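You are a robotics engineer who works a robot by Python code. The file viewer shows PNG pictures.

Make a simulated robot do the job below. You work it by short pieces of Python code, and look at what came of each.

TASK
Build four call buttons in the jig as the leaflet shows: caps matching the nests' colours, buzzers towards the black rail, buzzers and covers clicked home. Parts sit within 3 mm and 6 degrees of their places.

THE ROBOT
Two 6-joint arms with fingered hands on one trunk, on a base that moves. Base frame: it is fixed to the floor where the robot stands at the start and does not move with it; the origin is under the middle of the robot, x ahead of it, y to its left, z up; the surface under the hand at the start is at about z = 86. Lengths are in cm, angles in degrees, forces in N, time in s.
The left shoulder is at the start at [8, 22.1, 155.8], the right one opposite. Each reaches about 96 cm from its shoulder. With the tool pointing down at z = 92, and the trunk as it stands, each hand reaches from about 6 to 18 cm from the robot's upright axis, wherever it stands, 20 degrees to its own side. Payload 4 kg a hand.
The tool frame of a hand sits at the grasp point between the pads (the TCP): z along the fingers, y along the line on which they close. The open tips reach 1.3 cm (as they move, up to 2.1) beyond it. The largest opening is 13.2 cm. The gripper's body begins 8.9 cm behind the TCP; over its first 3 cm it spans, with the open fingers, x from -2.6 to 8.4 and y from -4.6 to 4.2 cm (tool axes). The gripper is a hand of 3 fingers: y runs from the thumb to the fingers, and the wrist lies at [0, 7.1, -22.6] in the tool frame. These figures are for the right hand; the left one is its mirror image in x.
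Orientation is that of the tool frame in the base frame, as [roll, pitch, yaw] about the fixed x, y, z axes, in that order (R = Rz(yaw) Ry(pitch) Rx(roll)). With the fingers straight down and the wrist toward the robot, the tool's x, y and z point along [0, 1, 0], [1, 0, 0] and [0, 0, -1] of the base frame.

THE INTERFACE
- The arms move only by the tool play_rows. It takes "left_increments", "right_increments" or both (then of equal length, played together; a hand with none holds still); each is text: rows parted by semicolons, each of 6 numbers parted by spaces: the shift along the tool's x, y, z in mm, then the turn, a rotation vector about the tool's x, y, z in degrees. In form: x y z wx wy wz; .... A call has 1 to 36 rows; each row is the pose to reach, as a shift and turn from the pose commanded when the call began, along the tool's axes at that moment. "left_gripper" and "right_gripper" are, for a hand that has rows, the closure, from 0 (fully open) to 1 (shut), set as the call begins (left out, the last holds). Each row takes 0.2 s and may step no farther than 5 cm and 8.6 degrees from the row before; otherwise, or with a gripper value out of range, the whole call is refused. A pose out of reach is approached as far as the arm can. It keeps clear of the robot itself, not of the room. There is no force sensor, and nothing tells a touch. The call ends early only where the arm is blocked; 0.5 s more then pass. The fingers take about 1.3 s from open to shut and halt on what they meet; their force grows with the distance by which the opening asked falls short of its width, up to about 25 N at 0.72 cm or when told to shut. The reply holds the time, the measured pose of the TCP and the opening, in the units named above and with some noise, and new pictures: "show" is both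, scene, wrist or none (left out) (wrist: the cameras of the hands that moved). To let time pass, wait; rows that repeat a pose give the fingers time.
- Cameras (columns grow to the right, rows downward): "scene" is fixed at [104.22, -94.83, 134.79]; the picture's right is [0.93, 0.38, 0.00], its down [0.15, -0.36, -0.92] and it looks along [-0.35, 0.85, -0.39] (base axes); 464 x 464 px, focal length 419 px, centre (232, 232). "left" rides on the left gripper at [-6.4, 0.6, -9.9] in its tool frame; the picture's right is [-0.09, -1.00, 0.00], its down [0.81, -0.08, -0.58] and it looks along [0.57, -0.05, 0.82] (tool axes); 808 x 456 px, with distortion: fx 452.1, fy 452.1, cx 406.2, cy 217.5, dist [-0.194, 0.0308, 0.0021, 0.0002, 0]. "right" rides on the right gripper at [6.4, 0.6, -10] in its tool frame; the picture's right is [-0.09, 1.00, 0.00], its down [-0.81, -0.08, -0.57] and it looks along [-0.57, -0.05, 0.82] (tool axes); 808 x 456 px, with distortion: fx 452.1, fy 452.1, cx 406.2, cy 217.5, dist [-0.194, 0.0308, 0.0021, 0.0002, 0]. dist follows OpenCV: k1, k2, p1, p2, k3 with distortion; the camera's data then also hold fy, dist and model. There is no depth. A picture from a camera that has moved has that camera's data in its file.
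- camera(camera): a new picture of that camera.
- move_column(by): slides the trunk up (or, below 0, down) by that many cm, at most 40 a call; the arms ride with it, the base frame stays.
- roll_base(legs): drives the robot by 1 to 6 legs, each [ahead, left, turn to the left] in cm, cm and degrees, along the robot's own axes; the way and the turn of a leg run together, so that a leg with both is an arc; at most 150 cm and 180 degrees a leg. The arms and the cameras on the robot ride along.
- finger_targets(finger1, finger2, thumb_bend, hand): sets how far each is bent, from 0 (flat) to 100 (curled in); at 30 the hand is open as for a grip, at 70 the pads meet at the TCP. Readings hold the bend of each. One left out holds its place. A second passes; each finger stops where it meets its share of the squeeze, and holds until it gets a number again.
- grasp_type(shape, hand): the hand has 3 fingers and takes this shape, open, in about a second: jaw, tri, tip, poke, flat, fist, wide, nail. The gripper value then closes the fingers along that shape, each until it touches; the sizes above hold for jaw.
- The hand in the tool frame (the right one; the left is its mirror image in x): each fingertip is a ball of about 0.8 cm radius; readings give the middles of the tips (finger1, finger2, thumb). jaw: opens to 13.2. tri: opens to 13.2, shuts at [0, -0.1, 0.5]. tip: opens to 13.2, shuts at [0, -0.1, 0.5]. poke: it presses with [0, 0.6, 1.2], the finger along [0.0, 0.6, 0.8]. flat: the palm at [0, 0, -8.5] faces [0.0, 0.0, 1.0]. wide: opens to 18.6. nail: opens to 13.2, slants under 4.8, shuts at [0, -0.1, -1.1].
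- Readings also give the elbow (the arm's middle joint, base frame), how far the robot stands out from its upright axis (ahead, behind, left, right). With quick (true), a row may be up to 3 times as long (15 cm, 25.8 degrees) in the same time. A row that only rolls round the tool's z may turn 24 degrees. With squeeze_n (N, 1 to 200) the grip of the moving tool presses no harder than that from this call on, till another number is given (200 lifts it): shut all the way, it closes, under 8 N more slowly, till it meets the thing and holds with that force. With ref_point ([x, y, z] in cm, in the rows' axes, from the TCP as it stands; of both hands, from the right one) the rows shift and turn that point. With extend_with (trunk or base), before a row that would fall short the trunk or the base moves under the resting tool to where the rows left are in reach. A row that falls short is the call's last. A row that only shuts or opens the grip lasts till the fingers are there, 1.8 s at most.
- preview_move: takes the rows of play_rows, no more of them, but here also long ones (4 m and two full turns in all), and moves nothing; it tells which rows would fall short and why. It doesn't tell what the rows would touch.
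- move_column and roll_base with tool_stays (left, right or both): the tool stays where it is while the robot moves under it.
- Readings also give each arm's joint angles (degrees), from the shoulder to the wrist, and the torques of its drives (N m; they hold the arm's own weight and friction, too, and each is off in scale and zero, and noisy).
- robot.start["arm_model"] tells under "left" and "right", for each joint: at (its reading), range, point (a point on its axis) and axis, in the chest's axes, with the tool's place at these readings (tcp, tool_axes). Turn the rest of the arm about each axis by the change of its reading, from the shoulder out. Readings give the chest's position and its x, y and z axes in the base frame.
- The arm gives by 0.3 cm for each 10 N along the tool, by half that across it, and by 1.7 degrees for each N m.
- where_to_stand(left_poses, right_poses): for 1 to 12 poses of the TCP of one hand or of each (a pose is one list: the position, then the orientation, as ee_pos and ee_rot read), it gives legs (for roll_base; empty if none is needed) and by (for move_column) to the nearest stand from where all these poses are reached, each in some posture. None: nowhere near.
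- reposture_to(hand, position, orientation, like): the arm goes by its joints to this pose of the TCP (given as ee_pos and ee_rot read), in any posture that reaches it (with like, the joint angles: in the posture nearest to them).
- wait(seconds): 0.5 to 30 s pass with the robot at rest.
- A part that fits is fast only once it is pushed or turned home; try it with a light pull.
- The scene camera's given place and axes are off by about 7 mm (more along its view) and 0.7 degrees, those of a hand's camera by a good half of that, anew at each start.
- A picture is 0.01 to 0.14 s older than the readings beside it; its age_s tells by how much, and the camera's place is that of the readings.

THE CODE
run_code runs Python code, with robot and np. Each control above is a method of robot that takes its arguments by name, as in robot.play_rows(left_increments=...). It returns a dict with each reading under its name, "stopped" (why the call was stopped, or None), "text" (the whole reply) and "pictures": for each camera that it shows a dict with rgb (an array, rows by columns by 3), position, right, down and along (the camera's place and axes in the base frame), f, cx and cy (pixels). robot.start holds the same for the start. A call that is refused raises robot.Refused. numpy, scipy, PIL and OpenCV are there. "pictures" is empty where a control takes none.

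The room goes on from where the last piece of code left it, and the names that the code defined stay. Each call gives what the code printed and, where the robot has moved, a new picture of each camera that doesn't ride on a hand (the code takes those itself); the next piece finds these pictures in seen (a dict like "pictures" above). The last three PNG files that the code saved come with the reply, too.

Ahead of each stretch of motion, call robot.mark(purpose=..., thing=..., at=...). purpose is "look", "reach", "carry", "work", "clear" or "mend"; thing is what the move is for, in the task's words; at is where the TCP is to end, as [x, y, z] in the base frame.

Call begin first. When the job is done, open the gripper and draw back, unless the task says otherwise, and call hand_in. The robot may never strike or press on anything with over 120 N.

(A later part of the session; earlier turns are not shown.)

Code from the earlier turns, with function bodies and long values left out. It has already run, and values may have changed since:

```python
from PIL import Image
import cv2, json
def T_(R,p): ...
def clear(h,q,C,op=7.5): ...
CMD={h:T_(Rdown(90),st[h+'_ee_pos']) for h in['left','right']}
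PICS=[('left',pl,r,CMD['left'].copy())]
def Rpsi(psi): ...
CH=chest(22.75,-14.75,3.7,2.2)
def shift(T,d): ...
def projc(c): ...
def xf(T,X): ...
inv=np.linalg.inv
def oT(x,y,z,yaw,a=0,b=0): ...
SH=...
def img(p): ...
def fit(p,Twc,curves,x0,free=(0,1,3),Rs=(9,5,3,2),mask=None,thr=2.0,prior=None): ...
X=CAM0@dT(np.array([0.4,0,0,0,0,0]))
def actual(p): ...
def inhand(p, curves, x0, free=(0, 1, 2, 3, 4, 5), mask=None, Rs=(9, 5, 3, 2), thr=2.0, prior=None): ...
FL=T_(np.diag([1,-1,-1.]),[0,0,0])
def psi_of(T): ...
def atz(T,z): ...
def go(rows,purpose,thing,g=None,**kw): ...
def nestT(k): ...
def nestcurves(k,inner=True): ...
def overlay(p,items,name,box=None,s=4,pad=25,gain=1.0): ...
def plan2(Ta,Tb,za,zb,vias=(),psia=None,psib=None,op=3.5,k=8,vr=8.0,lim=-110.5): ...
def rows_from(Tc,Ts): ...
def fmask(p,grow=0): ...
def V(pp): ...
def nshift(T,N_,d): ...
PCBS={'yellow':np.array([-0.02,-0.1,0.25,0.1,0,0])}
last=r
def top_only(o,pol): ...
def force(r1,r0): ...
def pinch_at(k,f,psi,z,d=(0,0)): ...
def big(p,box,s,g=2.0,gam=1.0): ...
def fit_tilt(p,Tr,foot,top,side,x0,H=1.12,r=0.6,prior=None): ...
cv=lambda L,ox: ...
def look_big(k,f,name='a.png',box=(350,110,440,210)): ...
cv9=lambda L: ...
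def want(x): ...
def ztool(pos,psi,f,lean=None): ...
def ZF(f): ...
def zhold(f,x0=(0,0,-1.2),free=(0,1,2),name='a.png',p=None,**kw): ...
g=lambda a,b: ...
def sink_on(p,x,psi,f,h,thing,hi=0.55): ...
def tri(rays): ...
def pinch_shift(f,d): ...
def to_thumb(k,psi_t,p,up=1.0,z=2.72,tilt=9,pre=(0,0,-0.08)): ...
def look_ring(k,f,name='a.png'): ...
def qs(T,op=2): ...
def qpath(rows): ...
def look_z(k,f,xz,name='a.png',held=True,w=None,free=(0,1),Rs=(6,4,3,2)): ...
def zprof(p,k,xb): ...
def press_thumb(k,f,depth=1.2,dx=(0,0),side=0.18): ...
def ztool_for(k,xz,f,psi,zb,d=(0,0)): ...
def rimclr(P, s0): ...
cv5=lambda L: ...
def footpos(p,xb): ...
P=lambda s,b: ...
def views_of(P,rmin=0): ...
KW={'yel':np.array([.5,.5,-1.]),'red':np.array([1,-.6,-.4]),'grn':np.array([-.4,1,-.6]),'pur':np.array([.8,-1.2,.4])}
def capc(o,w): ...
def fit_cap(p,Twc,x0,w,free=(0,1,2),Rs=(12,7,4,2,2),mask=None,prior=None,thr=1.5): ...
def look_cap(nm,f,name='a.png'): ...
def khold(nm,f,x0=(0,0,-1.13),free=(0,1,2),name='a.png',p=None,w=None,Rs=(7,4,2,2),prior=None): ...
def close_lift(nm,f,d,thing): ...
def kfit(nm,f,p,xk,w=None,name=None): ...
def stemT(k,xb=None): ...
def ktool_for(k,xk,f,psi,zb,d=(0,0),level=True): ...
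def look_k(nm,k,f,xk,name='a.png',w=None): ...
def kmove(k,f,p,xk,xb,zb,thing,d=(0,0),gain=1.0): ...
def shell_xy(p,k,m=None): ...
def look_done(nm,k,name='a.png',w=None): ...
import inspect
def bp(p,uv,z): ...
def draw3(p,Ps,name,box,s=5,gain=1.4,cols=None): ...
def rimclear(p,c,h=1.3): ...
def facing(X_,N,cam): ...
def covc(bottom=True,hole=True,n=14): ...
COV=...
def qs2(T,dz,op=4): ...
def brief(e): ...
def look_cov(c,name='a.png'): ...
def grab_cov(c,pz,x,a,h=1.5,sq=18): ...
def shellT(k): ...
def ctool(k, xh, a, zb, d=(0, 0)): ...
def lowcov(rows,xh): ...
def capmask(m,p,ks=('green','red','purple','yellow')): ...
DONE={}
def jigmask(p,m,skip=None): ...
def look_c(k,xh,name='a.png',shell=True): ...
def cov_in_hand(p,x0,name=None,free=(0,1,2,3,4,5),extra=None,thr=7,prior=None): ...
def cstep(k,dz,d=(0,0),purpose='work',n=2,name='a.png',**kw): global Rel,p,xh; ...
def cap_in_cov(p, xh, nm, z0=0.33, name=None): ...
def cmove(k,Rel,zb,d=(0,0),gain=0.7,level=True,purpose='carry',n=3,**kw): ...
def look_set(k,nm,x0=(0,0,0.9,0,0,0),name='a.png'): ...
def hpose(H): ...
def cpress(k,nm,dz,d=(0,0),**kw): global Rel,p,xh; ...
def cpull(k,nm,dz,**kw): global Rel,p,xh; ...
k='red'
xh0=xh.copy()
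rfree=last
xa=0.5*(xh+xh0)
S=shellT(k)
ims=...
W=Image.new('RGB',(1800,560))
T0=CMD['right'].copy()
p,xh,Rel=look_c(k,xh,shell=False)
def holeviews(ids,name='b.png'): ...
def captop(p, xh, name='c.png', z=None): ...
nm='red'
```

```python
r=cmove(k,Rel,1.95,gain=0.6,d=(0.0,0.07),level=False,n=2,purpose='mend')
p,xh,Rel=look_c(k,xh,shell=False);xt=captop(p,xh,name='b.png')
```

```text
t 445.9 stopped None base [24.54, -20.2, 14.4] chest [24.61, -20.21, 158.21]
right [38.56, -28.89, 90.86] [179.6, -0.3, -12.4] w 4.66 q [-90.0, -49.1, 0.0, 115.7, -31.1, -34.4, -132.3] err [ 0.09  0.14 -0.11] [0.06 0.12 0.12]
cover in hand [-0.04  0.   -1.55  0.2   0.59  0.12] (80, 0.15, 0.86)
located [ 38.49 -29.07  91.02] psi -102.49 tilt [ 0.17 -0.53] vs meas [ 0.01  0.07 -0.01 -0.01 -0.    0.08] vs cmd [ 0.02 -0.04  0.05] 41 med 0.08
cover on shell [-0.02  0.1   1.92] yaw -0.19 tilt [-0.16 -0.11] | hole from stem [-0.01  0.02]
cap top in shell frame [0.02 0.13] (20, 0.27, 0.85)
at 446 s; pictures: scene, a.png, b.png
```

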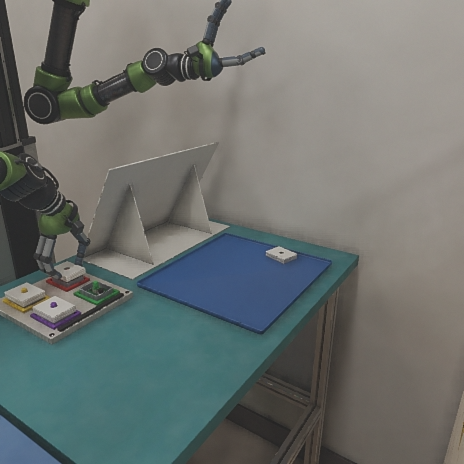

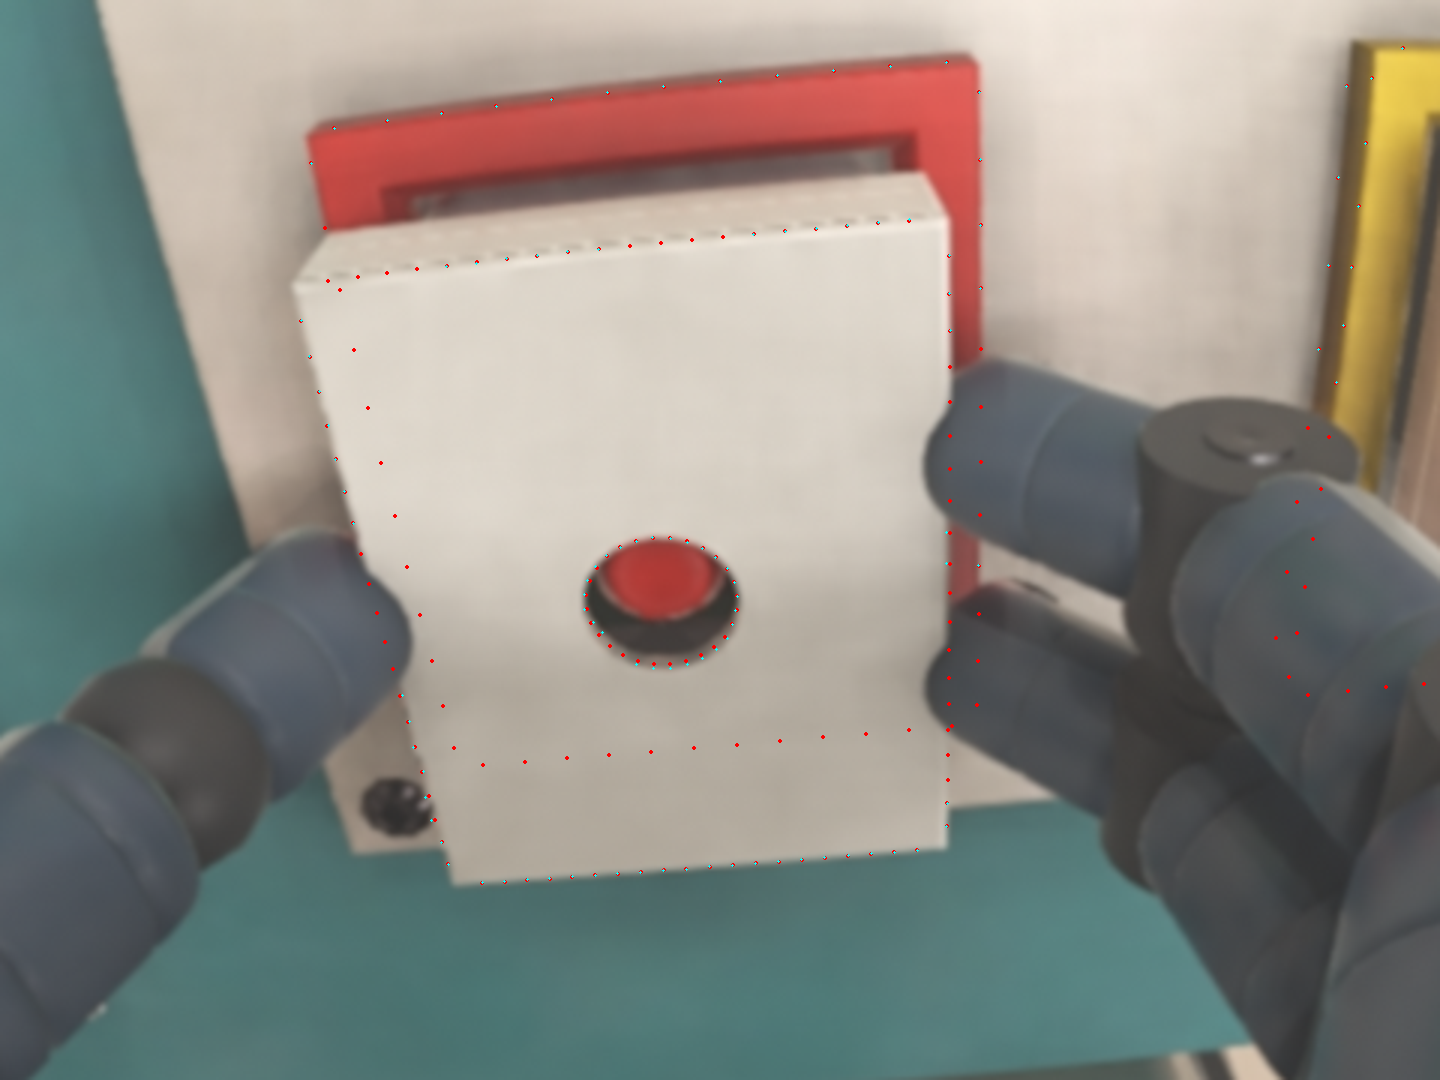

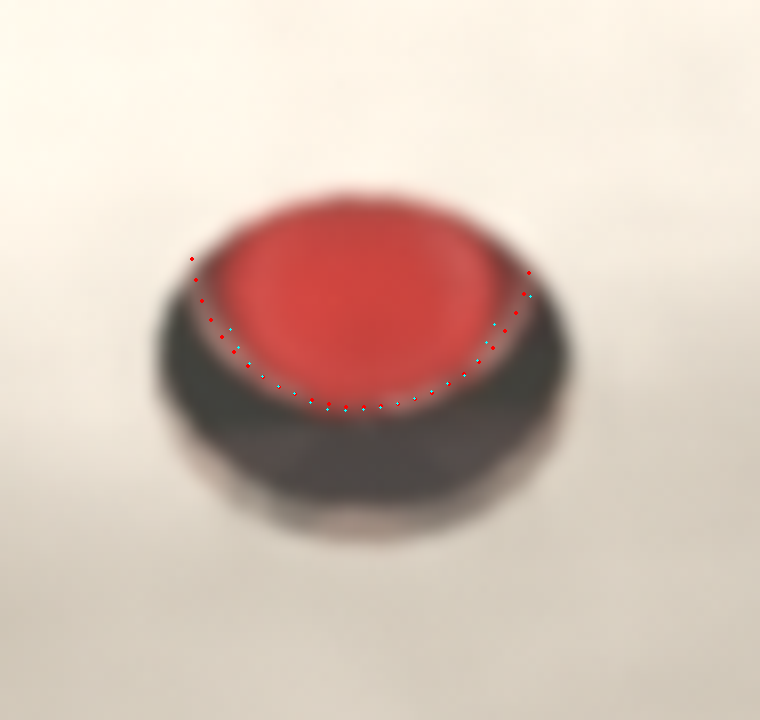

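```python
rfree=last;T0=CMD['right'].copy()
r=go([nshift(T0,S,[0.0,0,-0.18]),nshift(T0,S,[0.0,-0.01,-0.4])],'carry','cover')
p,xh,Rel=look_c(k,xh,shell=False);force(last,rfree);holeviews((-2,-1))
```

```text
t 446.5 stopped None base [24.54, -20.2, 14.4] chest [24.58, -20.21, 158.21]
right [38.26, -28.92, 90.8] [179.6, -0.2, -12.4] w 4.66 q [-90.8, -48.8, 0.0, 115.3, -31.8, -34.6, -131.0] err [-0.21  0.12  0.23] [0.06 0.02 0.12]
cover in hand [-0.03 -0.   -1.54  0.24  0.56  0.01] (81, 0.14, 0.89)
located [ 38.38 -29.03  90.81] psi -102.47 tilt [ 0.11 -0.46] vs meas [ 0.03  0.04  0.04  0.01 -0.    0.03] vs cmd [-0.09  0.01  0.23] 42 med 0.09
cover on shell [-0.12  0.12  1.71] yaw -0.13 tilt [-0.19 -0.14] | hole from stem [-0.11  0.03]
dtau [ 0.25 -0.46 -0.46  0.93  0.09 -0.2  -0.08] F [-0.3  1.3 -4. ] Jz [ 0.    0.1   0.36 -0.03  0.04 -0.  ]
at 446 s; pictures: scene, a.png, b.png
```

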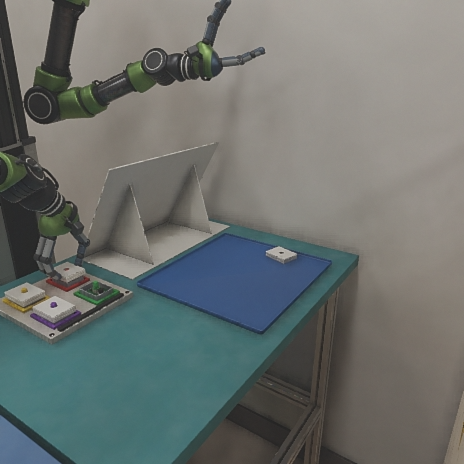

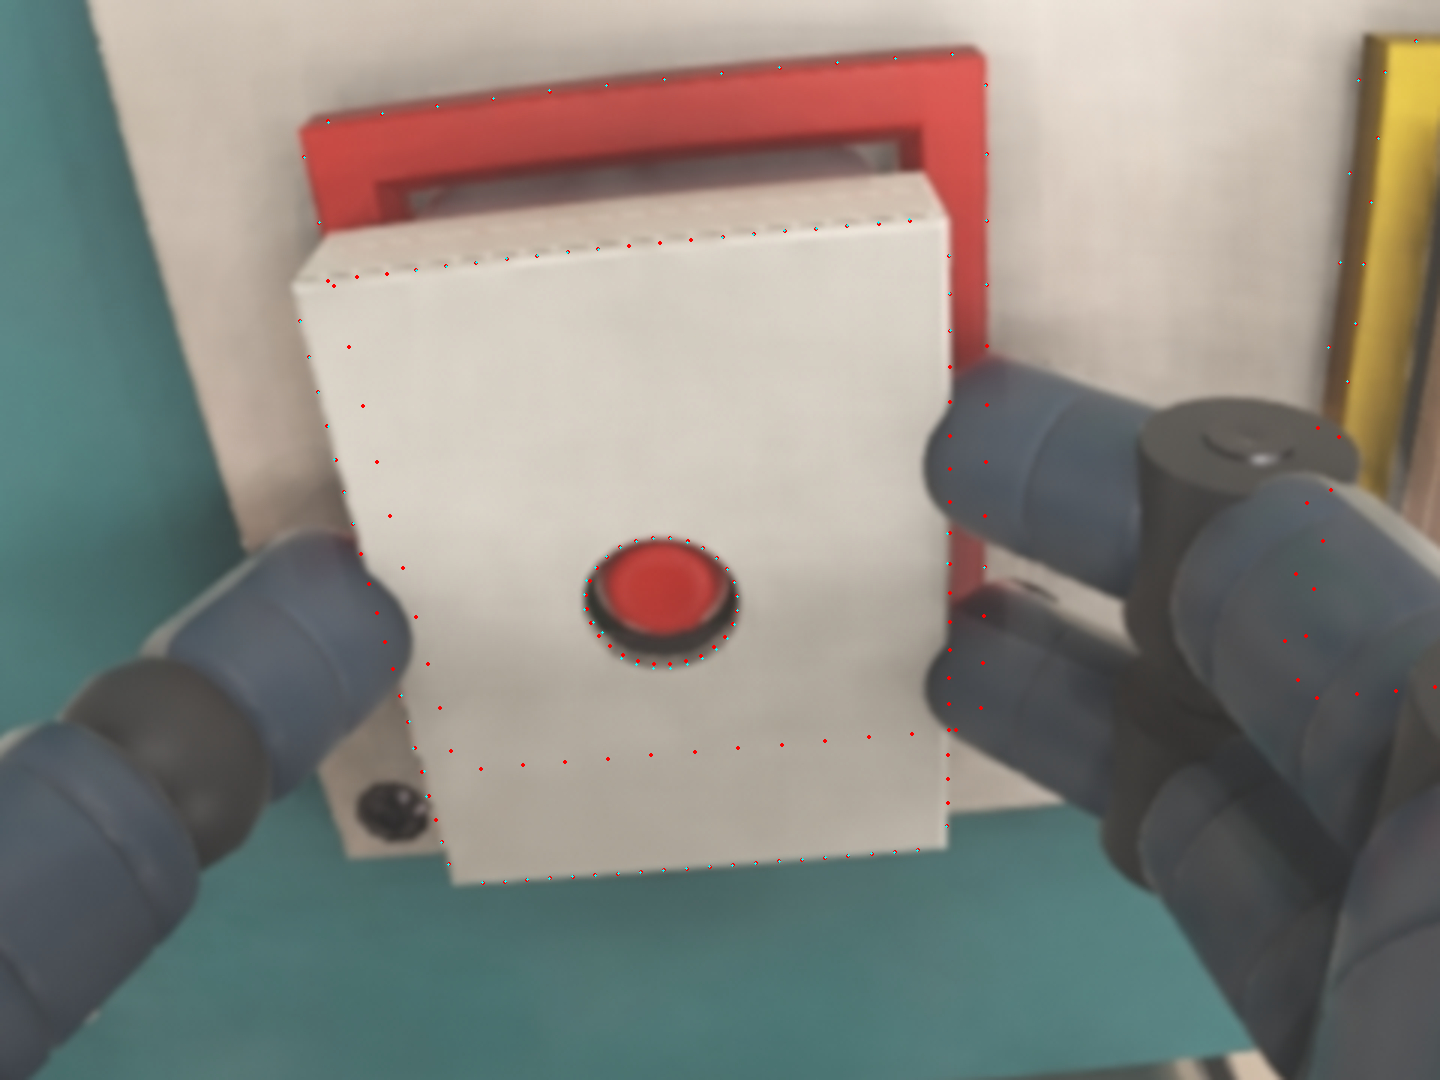

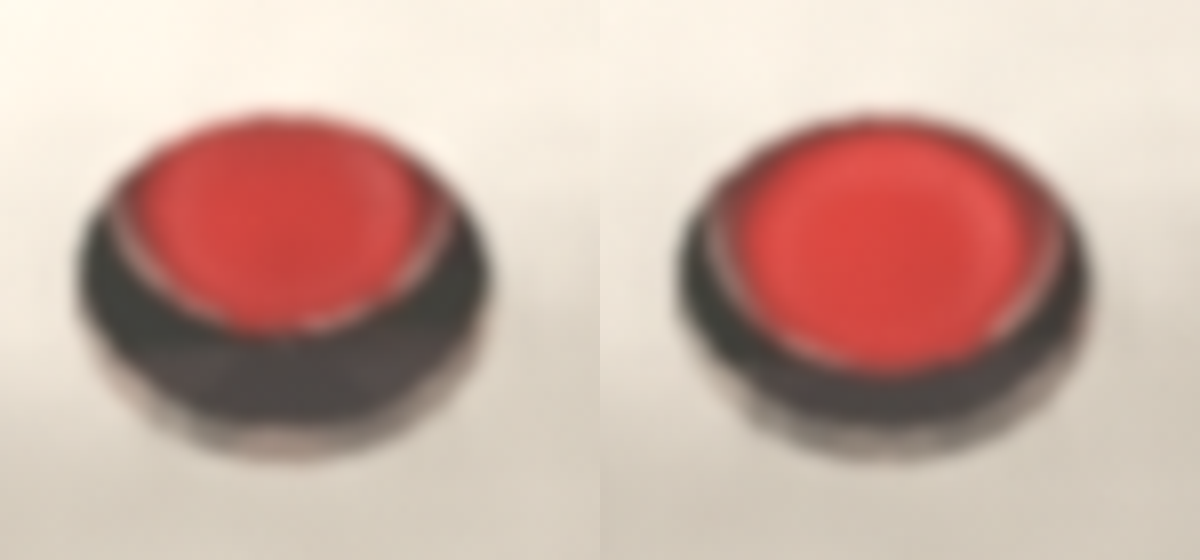

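```python
rfree=last
r=cmove(k,Rel,1.08,gain=0.65,level=False)
p,xh,Rel=look_c(k,xh,shell=False);print(last['right_fingertips']);force(last,rfree);cap_in_cov(p,xh,'red')
```

```text
t 447.4 stopped None base [24.54, -20.2, 14.4] chest [24.73, -20.21, 158.1]
right [38.58, -29.05, 90.06] [179.6, -0.3, -12.4] w 4.66 q [-88.4, -48.5, 0.0, 113.9, -30.7, -32.7, -133.5] err [0.05 0.08 0.12] [0.06 0.12 0.12]
cover in hand [-0.18  0.02 -1.58  0.79  0.03  3.03] (73, 0.17, 0.86)
located [ 38.59 -29.12  90.12] psi -102.51 tilt [ 0.17 -0.52] vs meas [ 0.01  0.04 -0.03 -0.02  0.    0.06] vs cmd [0.06 0.01 0.18] 38 med 0.12
cover on shell [-0.04  0.09  1.  ] yaw 0.36 tilt [2.75 0.46] | hole from stem [0.03 0.02]
[[1.17, 3.12, 0.56], [-1.21, 3.22, 0.49], [0.05, -3.14, 0.3]]
dtau [-0.18 -0.02 -0.1  -0.85 -0.34  0.16  0.12] F [-0.5 -0.6  2.9] Jz [ 0.    0.1   0.36 -0.03  0.05 -0.  ]
cap in cover [-0.05  0.03  0.26] (30, 0.2, 0.93)
at 447 s; pictures: scene, a.png
```

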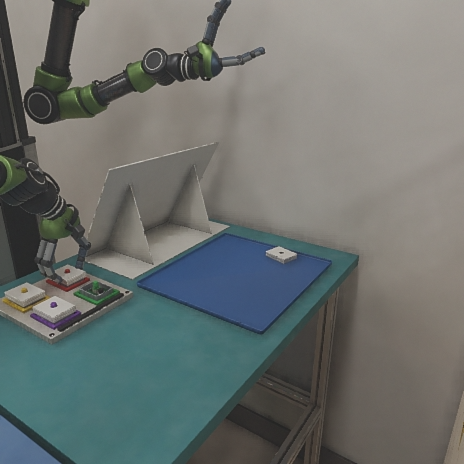

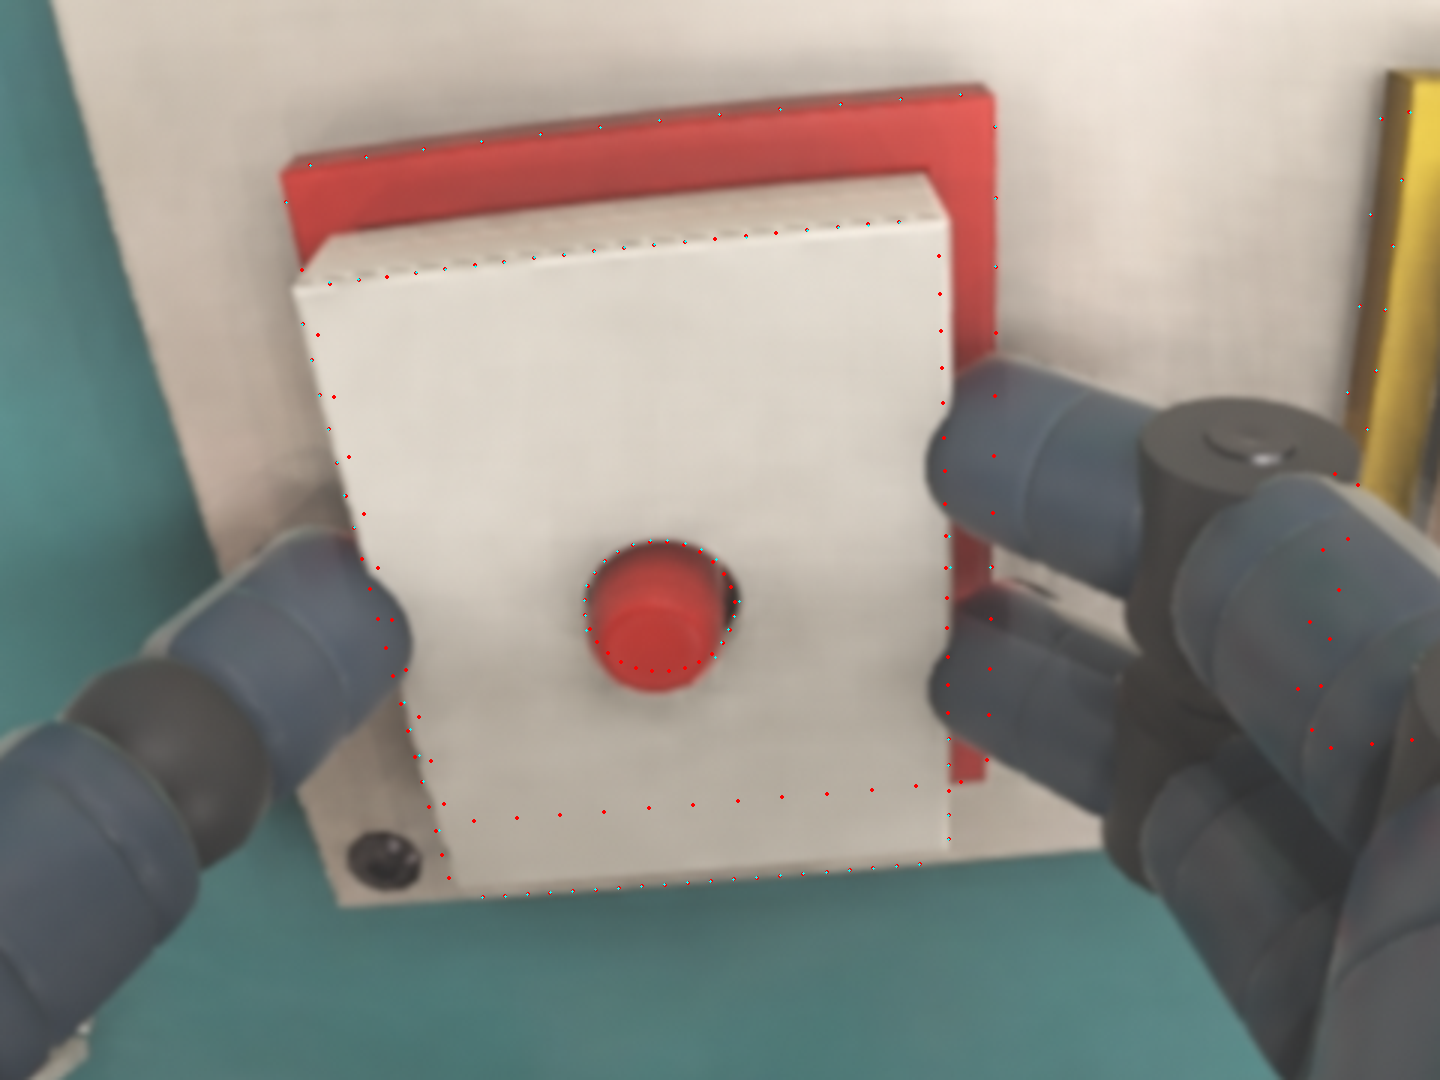

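```python
SKIP=['top2']
def cov_in_hand(p,x0,name=None,free=(0,1,2,3,4,5),extra=None,thr=7,prior=None):
    m=fmask(p,2)
    cs=[c_ for c_ in covc(False,n=20) if c_['name'] not in SKIP]
    xh,item,q_=inhand(p,cs,list(x0),free=free,mask=m,Rs=(6,3,2,2),thr=thr,prior=[.1,.1,.1,1,1,1][:len(free)] if SKIP else prior);print('cover in hand',xh,q_)
    if name:overlay(p,[(item[0],covc(),item[2])],name,box=(200,20,620,340),s=3,gain=1.1)
    return xh,item
xh,_=cov_in_hand(p,[-0.03,0,-1.53,0.24,0.56,0.01]);Rel=inv(shellT(k))@actual(p)@FL@oT(*xh);print(Rel[:3,3],np.degrees(Rel[:2,2]));cap_in_cov(p,xh,'red')
assert Rel[2,3]<1.15
cpress(k,'red',0.9+Rel[2,3]-1.0-0.05,(-0.6*Rel[0,3],-0.6*Rel[1,3]),squeeze_n=22)
```

```text
cover in hand [-0.05 -0.01 -1.54  0.3   0.56  0.04] (59, 0.22, 0.95)
[0.09 0.07 1.03] [-0.24 -0.09]
cap in cover [-0.04  0.07  0.3 ] (30, 0.17, 0.87)
t 448.5 stopped None base [24.55, -20.2, 14.4] chest [24.72, -20.23, 158.13]
right [38.47, -29.04, 89.68] [179.5, -0.2, -12.3] w 4.74 q [-90.7, -48.1, 0.0, 113.1, -32.7, -33.4, -130.2] err [-0.    0.12  0.62] [-0.04  0.02  0.02]
cover in hand [ 0.   -0.04 -1.32  0.17  0.55  0.29] (57, 0.2, 0.89)
located [ 38.43 -29.11  89.78] psi -102.32 tilt [ 0.13 -0.55] vs meas [-0.04  0.1  -0.07 -0.   -0.    0.01] vs cmd [-0.04  0.05  0.72] 41 med 0.12
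cover on shell [-0.03  0.01  0.91] yaw -0.06 tilt [ 0.05 -0.05] | hole from stem [-0.01 -0.07]
[[1.18, 3.18, 0.48], [-1.21, 3.22, 0.49], [-0.05, -2.93, 0.4]]
dtau [ 0.34  2.1  -0.03 -5.03  1.44  0.46  0.51] F [ 3.9 -5.3 21.3] Jz [ 0.    0.1   0.35 -0.03  0.04 -0.  ]
cap in cover [-0.04  0.11  0.36] (29, 0.23, 0.9)
cmd z 89.06 tool z 89.78 cover z 0.91 in hand -1.32 Fz 21.3
at 448 s; pictures: scene, a.png
```

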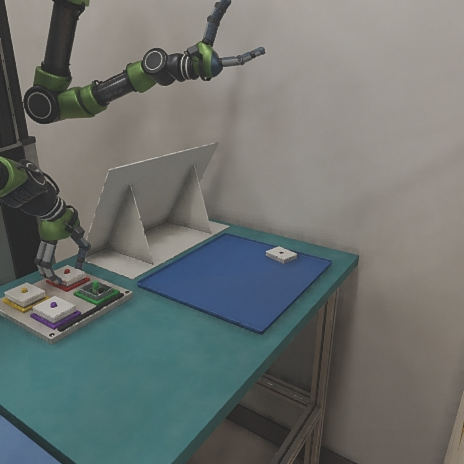

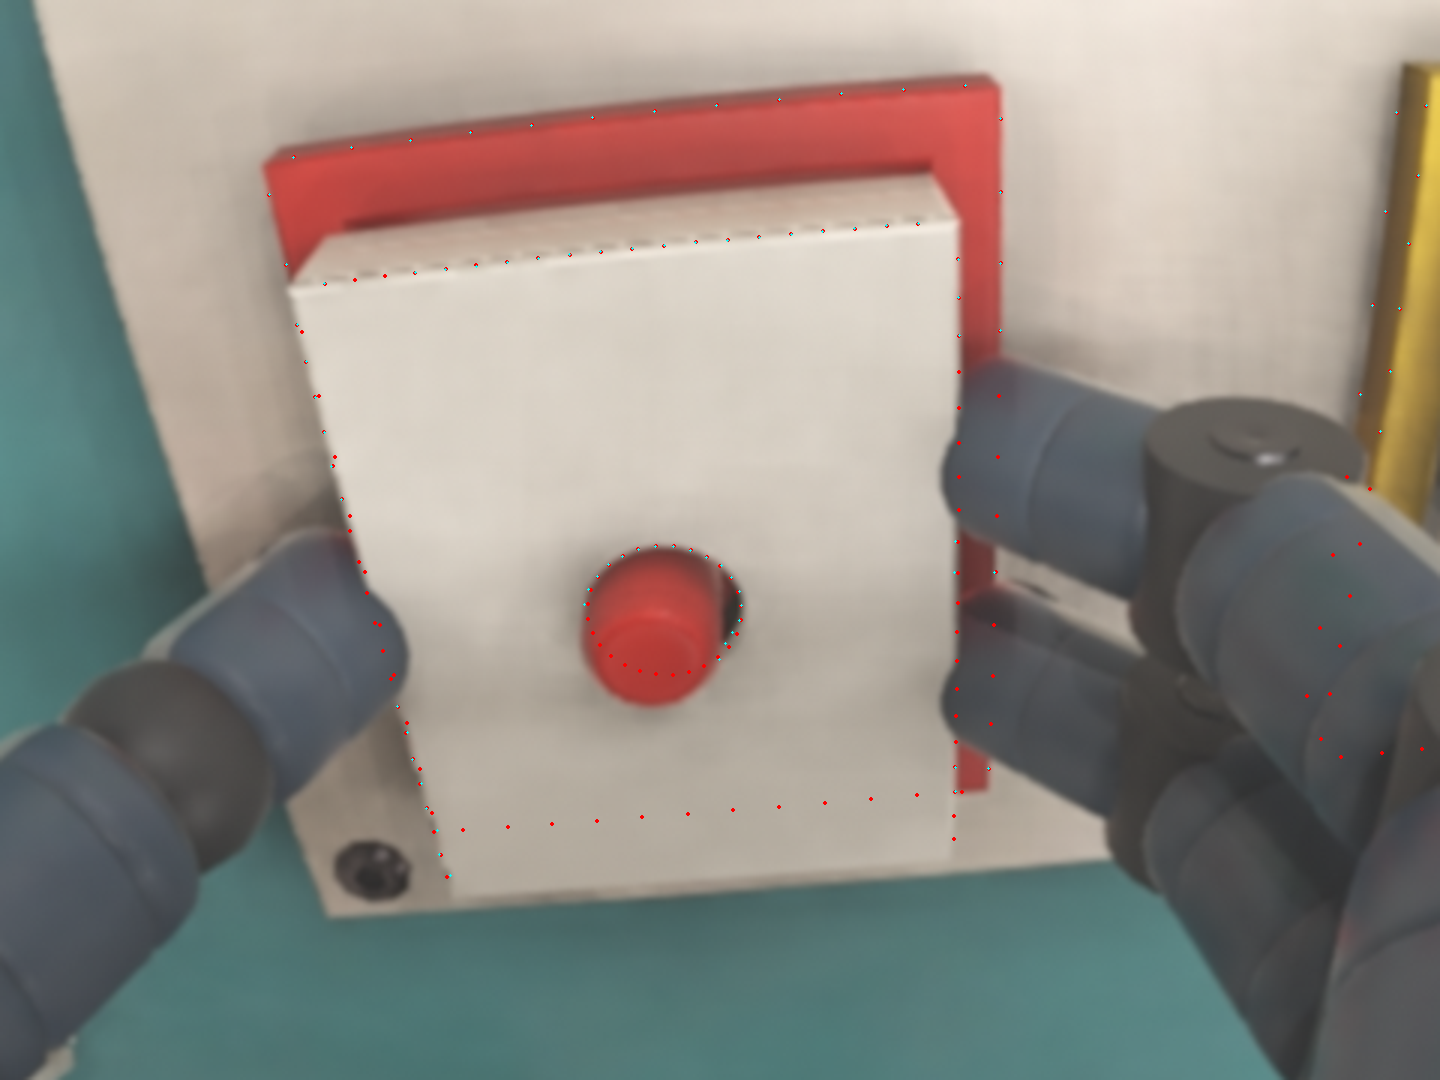

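```python
xh=xh-[0,0,0.08,0,0,0]
cpull(k,'red',1.17,squeeze_n=10)
```

```text
t 449.6 stopped None base [24.54, -20.19, 14.4] chest [24.75, -20.2, 158.09]
right [38.54, -29.11, 90.23] [179.4, -0.2, -12.5] w 4.7 q [-90.4, -48.7, 0.0, 114.3, -32.1, -33.7, -130.8] err [ 0.07  0.05 -0.  ] [-0.14  0.02  0.22]
cover in hand [-0.03  0.   -1.56  0.19  0.34  0.12] (59, 0.13, 0.95)
located [ 38.48 -29.17  90.31] psi -102.49 tilt [ 0.11 -0.54] vs meas [-0.03  0.02 -0.03  0.01 -0.   -0.03] vs cmd [ 0.   -0.02  0.08] 41 med 0.11
cover on shell [ 0.  -0.   1.2] yaw -0.20 tilt [-0.1   0.16] | hole from stem [ 0.01 -0.08]
[[1.18, 3.18, 0.48], [-1.21, 3.22, 0.49], [0.04, -3.07, 0.46]]
dtau [ 1.12  0.08 -0.31 -0.32 -0.16  0.19  0.12] F [-2.1 -1.   1.4] Jz [ 0.    0.1   0.36 -0.03  0.04 -0.  ]
cap in cover [-0.03  0.11  0.37] (30, 0.13, 0.87)
cmd z 90.23 tool z 90.31 cover z 1.20 in hand -1.56 Fz 1.4
at 450 s; pictures: scene, a.png
```

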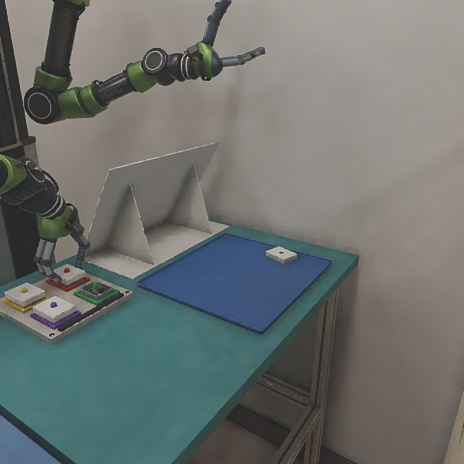

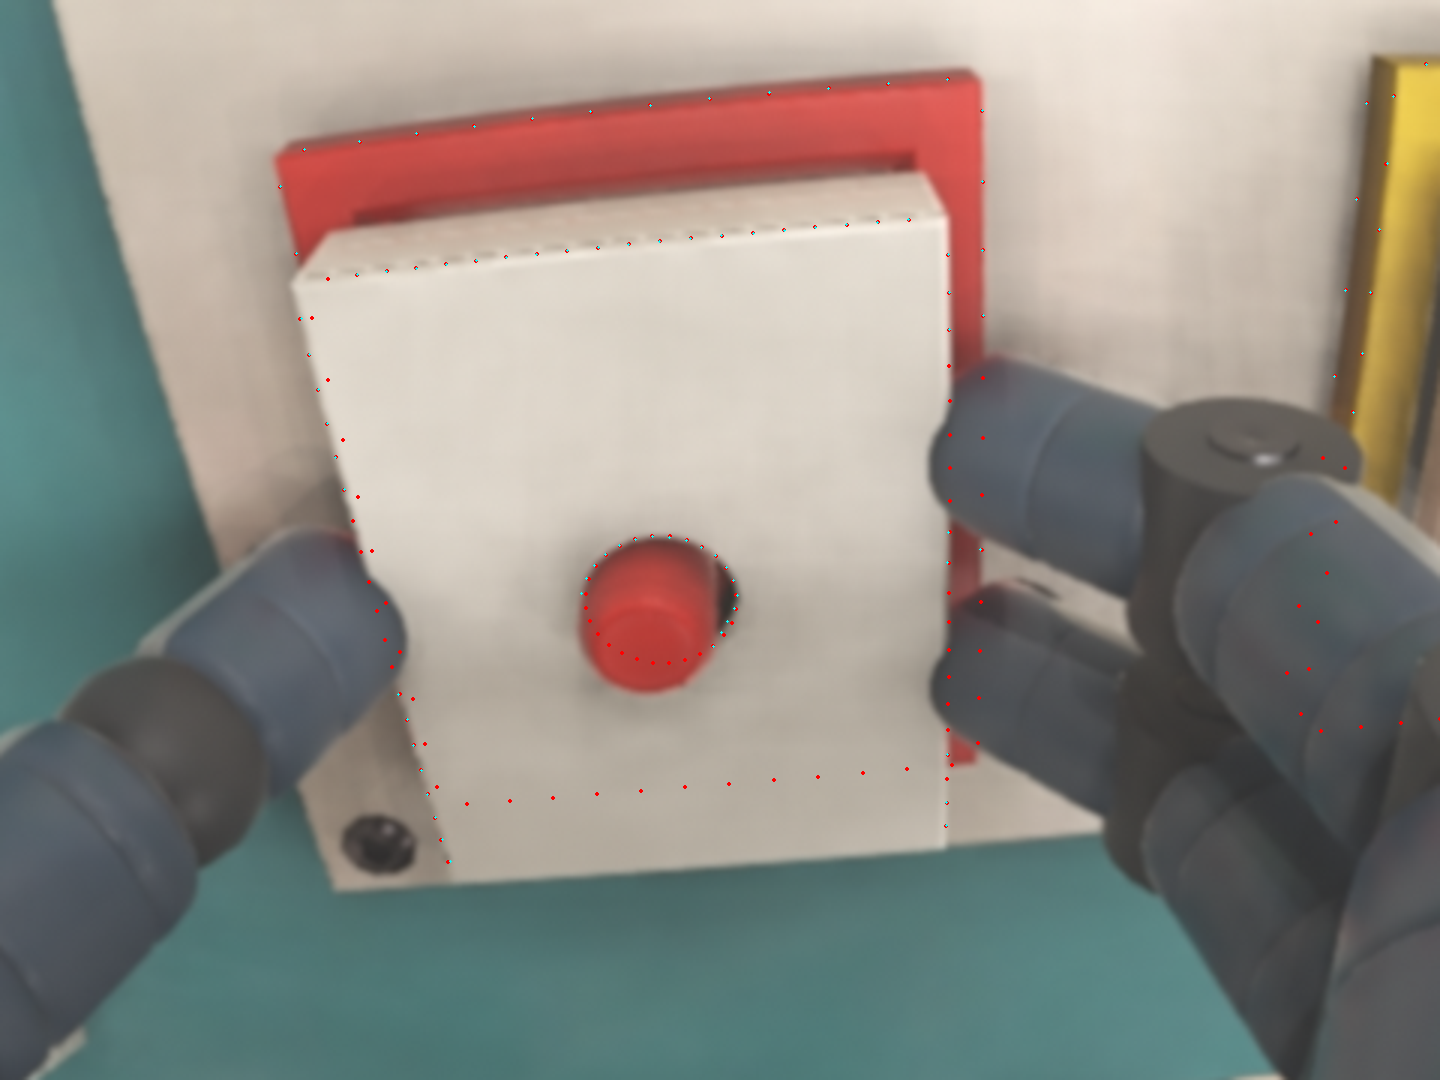

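```python
r=cmove(k,Rel,0.78,d=(0.0,-0.02),gain=0.4,n=2,purpose='work',squeeze_n=8)
p,xh,Rel=look_c(k,xh,shell=False);print(last['right_fingertips']);F=force(last,rfree);cap_in_cov(p,xh,'red')
if Rel[2,3]<0.97 and abs(Rel[:2,2]).max()<0.025:
    T0=CMD['right'].copy();x0=hpose(inv(nestT(k))@shellT(k)@Rel);x0[4:]=0;x0[2]=0.9
    r=go([T0,T0,T0,shift(T0,[0,0,0.5]),shift(T0,[0,0,1.5]),shift(T0,[0,0,2.6])],'clear','cover',g=0.525,squeeze_n=12)
    p,xcv=look_set(k,'red',x0=x0,name='b.png');DONE[k]=nestT(k)@oT(*xcv)
```

```text
t 450.5 stopped None base [24.54, -20.2, 14.4] chest [24.66, -20.0, 158.1]
right [38.4, -28.97, 89.98] [179.4, -0.3, -12.5] w 4.68 q [-91.1, -48.3, 0.0, 113.6, -32.9, -33.8, -129.6] err [-0.07  0.2   0.17] [-0.21  0.16  0.3 ]
cover in hand [-0.01 -0.   -1.5   0.29  0.53 -0.03] (58, 0.2, 0.97)
located [ 38.44 -29.15  89.97] psi -102.45 tilt [ 0.14 -0.62] vs meas [ 0.02  0.11  0.01  0.01 -0.    0.  ] vs cmd [-0.03  0.01  0.16] 40 med 0.08
cover on shell [-0.02  0.01  0.92] yaw -0.05 tilt [-0.3   0.05] | hole from stem [-0.01 -0.08]
[[1.18, 3.18, 0.48], [-1.21, 3.22, 0.49], [0.01, -3.08, 0.28]]
dtau [-0.22  0.48 -0.67 -2.36  0.27 -0.03  0.25] F [ 1.  -1.8  8.9] Jz [ 0.    0.1   0.35 -0.03  0.04 -0.  ]
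cap in cover [-0.04  0.11  0.36] (30, 0.14, 0.9)
t 453.0 stopped None base [24.54, -20.2, 14.4] chest [24.58, -20.17, 158.11]
right [38.4, -29.04, 92.38] [179.4, -0.3, -12.5] w 6.22 q [-89.5, -50.3, 0.0, 118.5, -29.6, -35.5, -134.3] err [-0.07  0.13 -0.03] [-0.21  0.16  0.3 ]
located [ 38.5  -29.18  92.37] psi -102.47 tilt [ 0.1  -0.56] vs meas [ 0.05 -0.    0.08  0.02 -0.01  0.04] vs cmd [ 0.03 -0.01 -0.04] 48 med 0.10
cover in nest [-0.07  0.05  0.89 -0.12] (96, 0.2, 0.98) free [-0.06  0.05  0.9  -0.17  0.29 -0.16] (96, 0.15, 0.98)
cap in cover [-0.03  0.11  0.35] (30, 0.24, 0.93)
at 453 s; pictures: scene, a.png, b.png
```

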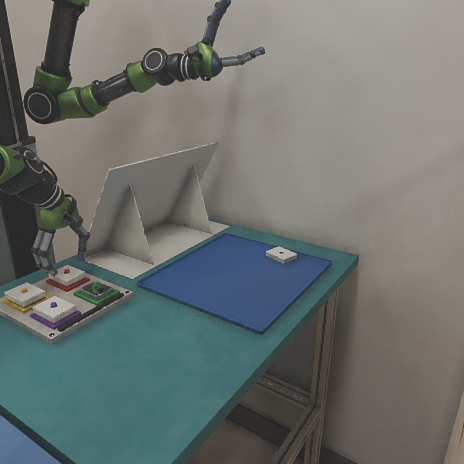

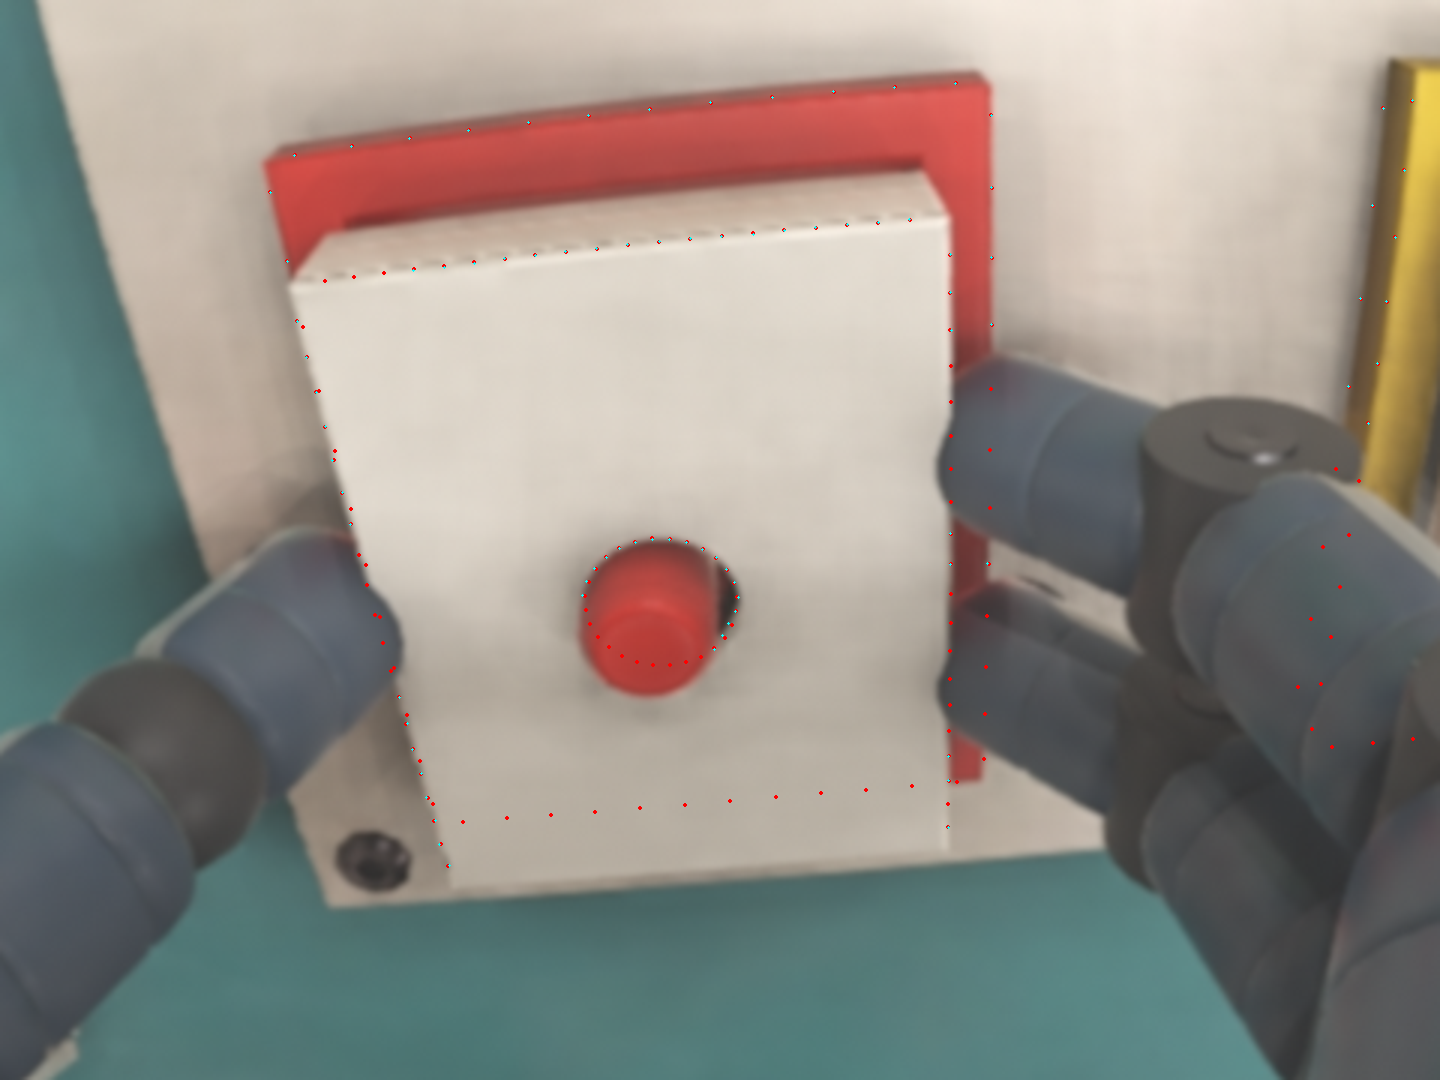

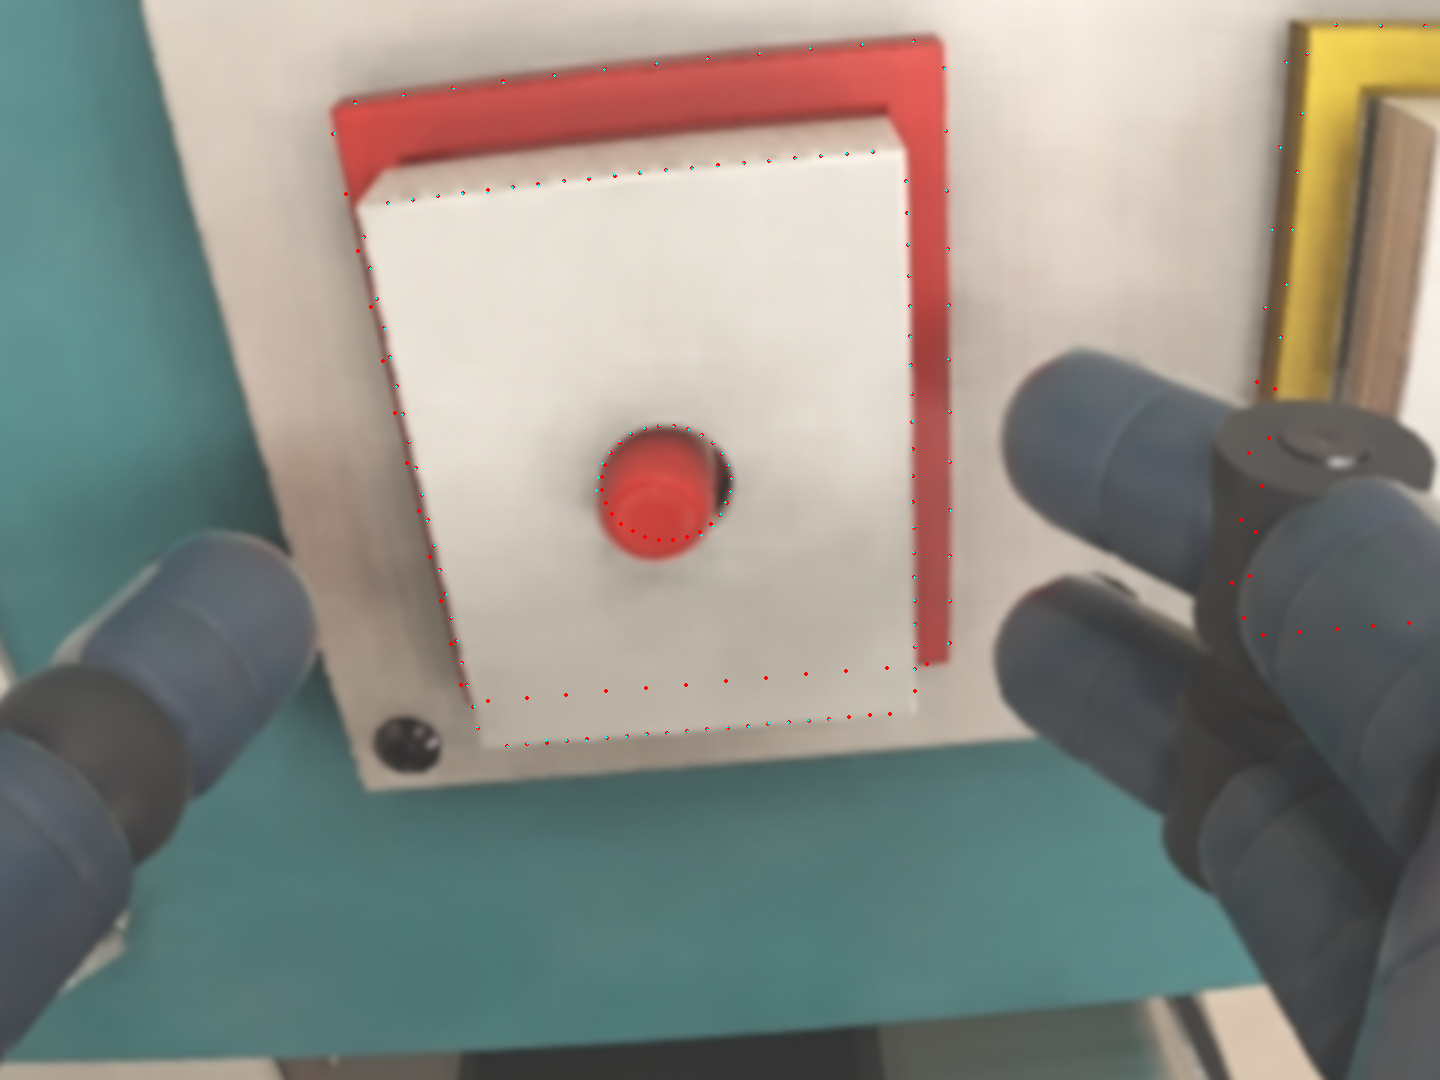

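```python
SKIP=[]
c='C3';k='green';psp=COV[c][3]+180
ql=np.array(last['left_joint angles'])
for dz in(0,-6,-8,-10):
    C=shift(CH,[0,0,dz]);print(dz,'left clear %.1f'%clear('left',ql,C),qs2(T_(Rpsi(psp),[*COV[c][:2],90.2]),dz,4.6),'|',qs2(T_(Rpsi(psp),[*COV[c][:2],88.05]),dz,4.6))
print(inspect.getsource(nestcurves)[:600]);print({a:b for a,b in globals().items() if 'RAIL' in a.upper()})
Tb=T_(Rpsi(psp),[*COV[c][:2],100.2])
rows,ok=plan2(CMD['right'],Tb,92.5,100.2,vias=[(41,-29.7,92.9,234),(46,-30.3,93.1,210),(56,-29.3,93.8,188),(70,-16,97,168)],psia=258,psib=psp,op=4.6,lim=-109)
print(ok,len(rows));print([ (np.round(T[:3,3],1).tolist(),round(psi_of(T))) for T in rows]);print([qs(T,4.6) for T in rows])
print(robot.preview_move(right_increments=rows_from(CMD['right'],rows))['text'][:300])
CH0=CH.copy();CH=shift(CH0,[0,0,-10])
xg=np.array([0,0.03,-1.55,90,0,0]);Tn=ctool(k,xg,0,3.15);print(psi_of(Tn),qs(Tn,3.9),qs(atz(Tn,89.5),3.9))
rows2,ok2=plan2(atz(Tb,88.05),Tn,90.5,92.7,vias=[(74,-10,92.6,158),(62,-26,93.0,165)],psia=153,psib=168,op=3.9,lim=-109)
print([qs(T,3.9) for T in rows2]);CH=CH0
```

```text
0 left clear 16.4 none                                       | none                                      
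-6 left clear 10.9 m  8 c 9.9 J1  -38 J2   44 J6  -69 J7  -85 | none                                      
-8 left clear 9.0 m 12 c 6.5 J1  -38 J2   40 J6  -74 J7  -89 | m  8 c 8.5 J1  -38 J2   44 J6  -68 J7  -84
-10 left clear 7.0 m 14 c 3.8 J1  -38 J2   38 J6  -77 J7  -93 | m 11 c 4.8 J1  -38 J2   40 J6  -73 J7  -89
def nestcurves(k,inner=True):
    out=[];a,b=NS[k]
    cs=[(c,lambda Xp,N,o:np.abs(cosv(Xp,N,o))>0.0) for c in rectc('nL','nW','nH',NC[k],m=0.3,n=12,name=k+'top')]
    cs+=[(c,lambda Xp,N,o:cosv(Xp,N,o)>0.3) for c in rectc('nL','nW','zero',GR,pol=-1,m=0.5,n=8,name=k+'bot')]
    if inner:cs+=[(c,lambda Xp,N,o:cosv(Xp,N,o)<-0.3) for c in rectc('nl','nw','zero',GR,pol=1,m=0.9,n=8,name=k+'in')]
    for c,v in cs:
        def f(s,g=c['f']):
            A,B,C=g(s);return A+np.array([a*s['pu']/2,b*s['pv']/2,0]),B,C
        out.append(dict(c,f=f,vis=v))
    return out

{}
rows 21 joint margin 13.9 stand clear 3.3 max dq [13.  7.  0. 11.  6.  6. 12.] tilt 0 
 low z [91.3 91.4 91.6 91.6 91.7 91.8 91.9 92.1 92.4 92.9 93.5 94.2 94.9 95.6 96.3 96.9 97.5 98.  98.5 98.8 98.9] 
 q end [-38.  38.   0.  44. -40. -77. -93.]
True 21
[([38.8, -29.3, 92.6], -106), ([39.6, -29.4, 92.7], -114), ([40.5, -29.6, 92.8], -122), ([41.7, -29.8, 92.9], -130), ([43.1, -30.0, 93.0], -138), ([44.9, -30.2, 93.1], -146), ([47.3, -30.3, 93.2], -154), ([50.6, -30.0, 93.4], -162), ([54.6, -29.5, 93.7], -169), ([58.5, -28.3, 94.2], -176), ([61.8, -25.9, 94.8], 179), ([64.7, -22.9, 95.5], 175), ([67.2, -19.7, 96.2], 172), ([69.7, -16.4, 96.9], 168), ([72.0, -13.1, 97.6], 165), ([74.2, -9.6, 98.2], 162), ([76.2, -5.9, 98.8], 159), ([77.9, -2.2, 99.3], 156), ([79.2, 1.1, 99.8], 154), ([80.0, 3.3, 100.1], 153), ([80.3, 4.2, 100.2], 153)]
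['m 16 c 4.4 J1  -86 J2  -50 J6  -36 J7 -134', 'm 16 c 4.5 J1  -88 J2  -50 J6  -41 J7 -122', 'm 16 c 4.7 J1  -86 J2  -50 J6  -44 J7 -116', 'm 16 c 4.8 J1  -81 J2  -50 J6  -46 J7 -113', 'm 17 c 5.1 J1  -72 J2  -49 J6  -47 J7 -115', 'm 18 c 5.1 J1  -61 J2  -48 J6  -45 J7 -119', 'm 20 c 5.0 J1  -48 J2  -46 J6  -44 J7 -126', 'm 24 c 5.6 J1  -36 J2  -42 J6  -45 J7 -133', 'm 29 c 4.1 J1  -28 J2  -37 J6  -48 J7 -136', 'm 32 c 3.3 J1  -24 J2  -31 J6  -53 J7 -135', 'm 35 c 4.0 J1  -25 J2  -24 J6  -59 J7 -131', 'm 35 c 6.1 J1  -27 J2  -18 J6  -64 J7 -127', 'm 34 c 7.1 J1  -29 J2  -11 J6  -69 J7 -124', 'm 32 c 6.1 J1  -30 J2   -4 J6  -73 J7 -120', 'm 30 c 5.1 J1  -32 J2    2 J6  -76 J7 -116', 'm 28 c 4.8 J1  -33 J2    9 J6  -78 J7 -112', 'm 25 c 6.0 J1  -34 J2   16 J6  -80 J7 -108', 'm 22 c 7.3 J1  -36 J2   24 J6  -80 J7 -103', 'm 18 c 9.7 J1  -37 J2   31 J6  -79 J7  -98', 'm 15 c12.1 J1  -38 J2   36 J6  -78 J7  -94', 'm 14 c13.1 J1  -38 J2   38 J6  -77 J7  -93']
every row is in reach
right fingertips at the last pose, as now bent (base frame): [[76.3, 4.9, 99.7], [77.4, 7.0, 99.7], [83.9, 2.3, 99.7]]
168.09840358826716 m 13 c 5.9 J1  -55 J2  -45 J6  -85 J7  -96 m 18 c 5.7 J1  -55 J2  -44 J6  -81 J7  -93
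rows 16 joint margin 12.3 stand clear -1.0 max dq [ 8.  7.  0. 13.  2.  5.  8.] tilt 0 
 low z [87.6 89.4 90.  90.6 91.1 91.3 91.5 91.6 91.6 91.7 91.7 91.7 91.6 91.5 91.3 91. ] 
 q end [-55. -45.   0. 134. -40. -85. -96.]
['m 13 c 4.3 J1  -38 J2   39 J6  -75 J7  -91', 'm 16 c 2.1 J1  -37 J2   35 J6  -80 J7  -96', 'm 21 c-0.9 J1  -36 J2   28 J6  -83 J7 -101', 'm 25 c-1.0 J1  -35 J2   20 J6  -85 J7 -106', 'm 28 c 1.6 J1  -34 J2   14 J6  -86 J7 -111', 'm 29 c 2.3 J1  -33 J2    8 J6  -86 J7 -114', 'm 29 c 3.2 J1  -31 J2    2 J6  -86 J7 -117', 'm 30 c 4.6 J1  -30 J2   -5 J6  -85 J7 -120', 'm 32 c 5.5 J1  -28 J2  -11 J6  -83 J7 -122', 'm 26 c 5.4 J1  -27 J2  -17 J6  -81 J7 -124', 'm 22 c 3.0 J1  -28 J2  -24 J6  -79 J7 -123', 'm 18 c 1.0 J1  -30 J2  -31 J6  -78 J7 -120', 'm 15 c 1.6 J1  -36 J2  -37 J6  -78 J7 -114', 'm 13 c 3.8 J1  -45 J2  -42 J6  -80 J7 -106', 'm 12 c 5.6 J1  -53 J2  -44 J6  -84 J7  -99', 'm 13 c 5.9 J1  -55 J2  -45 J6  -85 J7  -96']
at 453 s; pictures: scene
```

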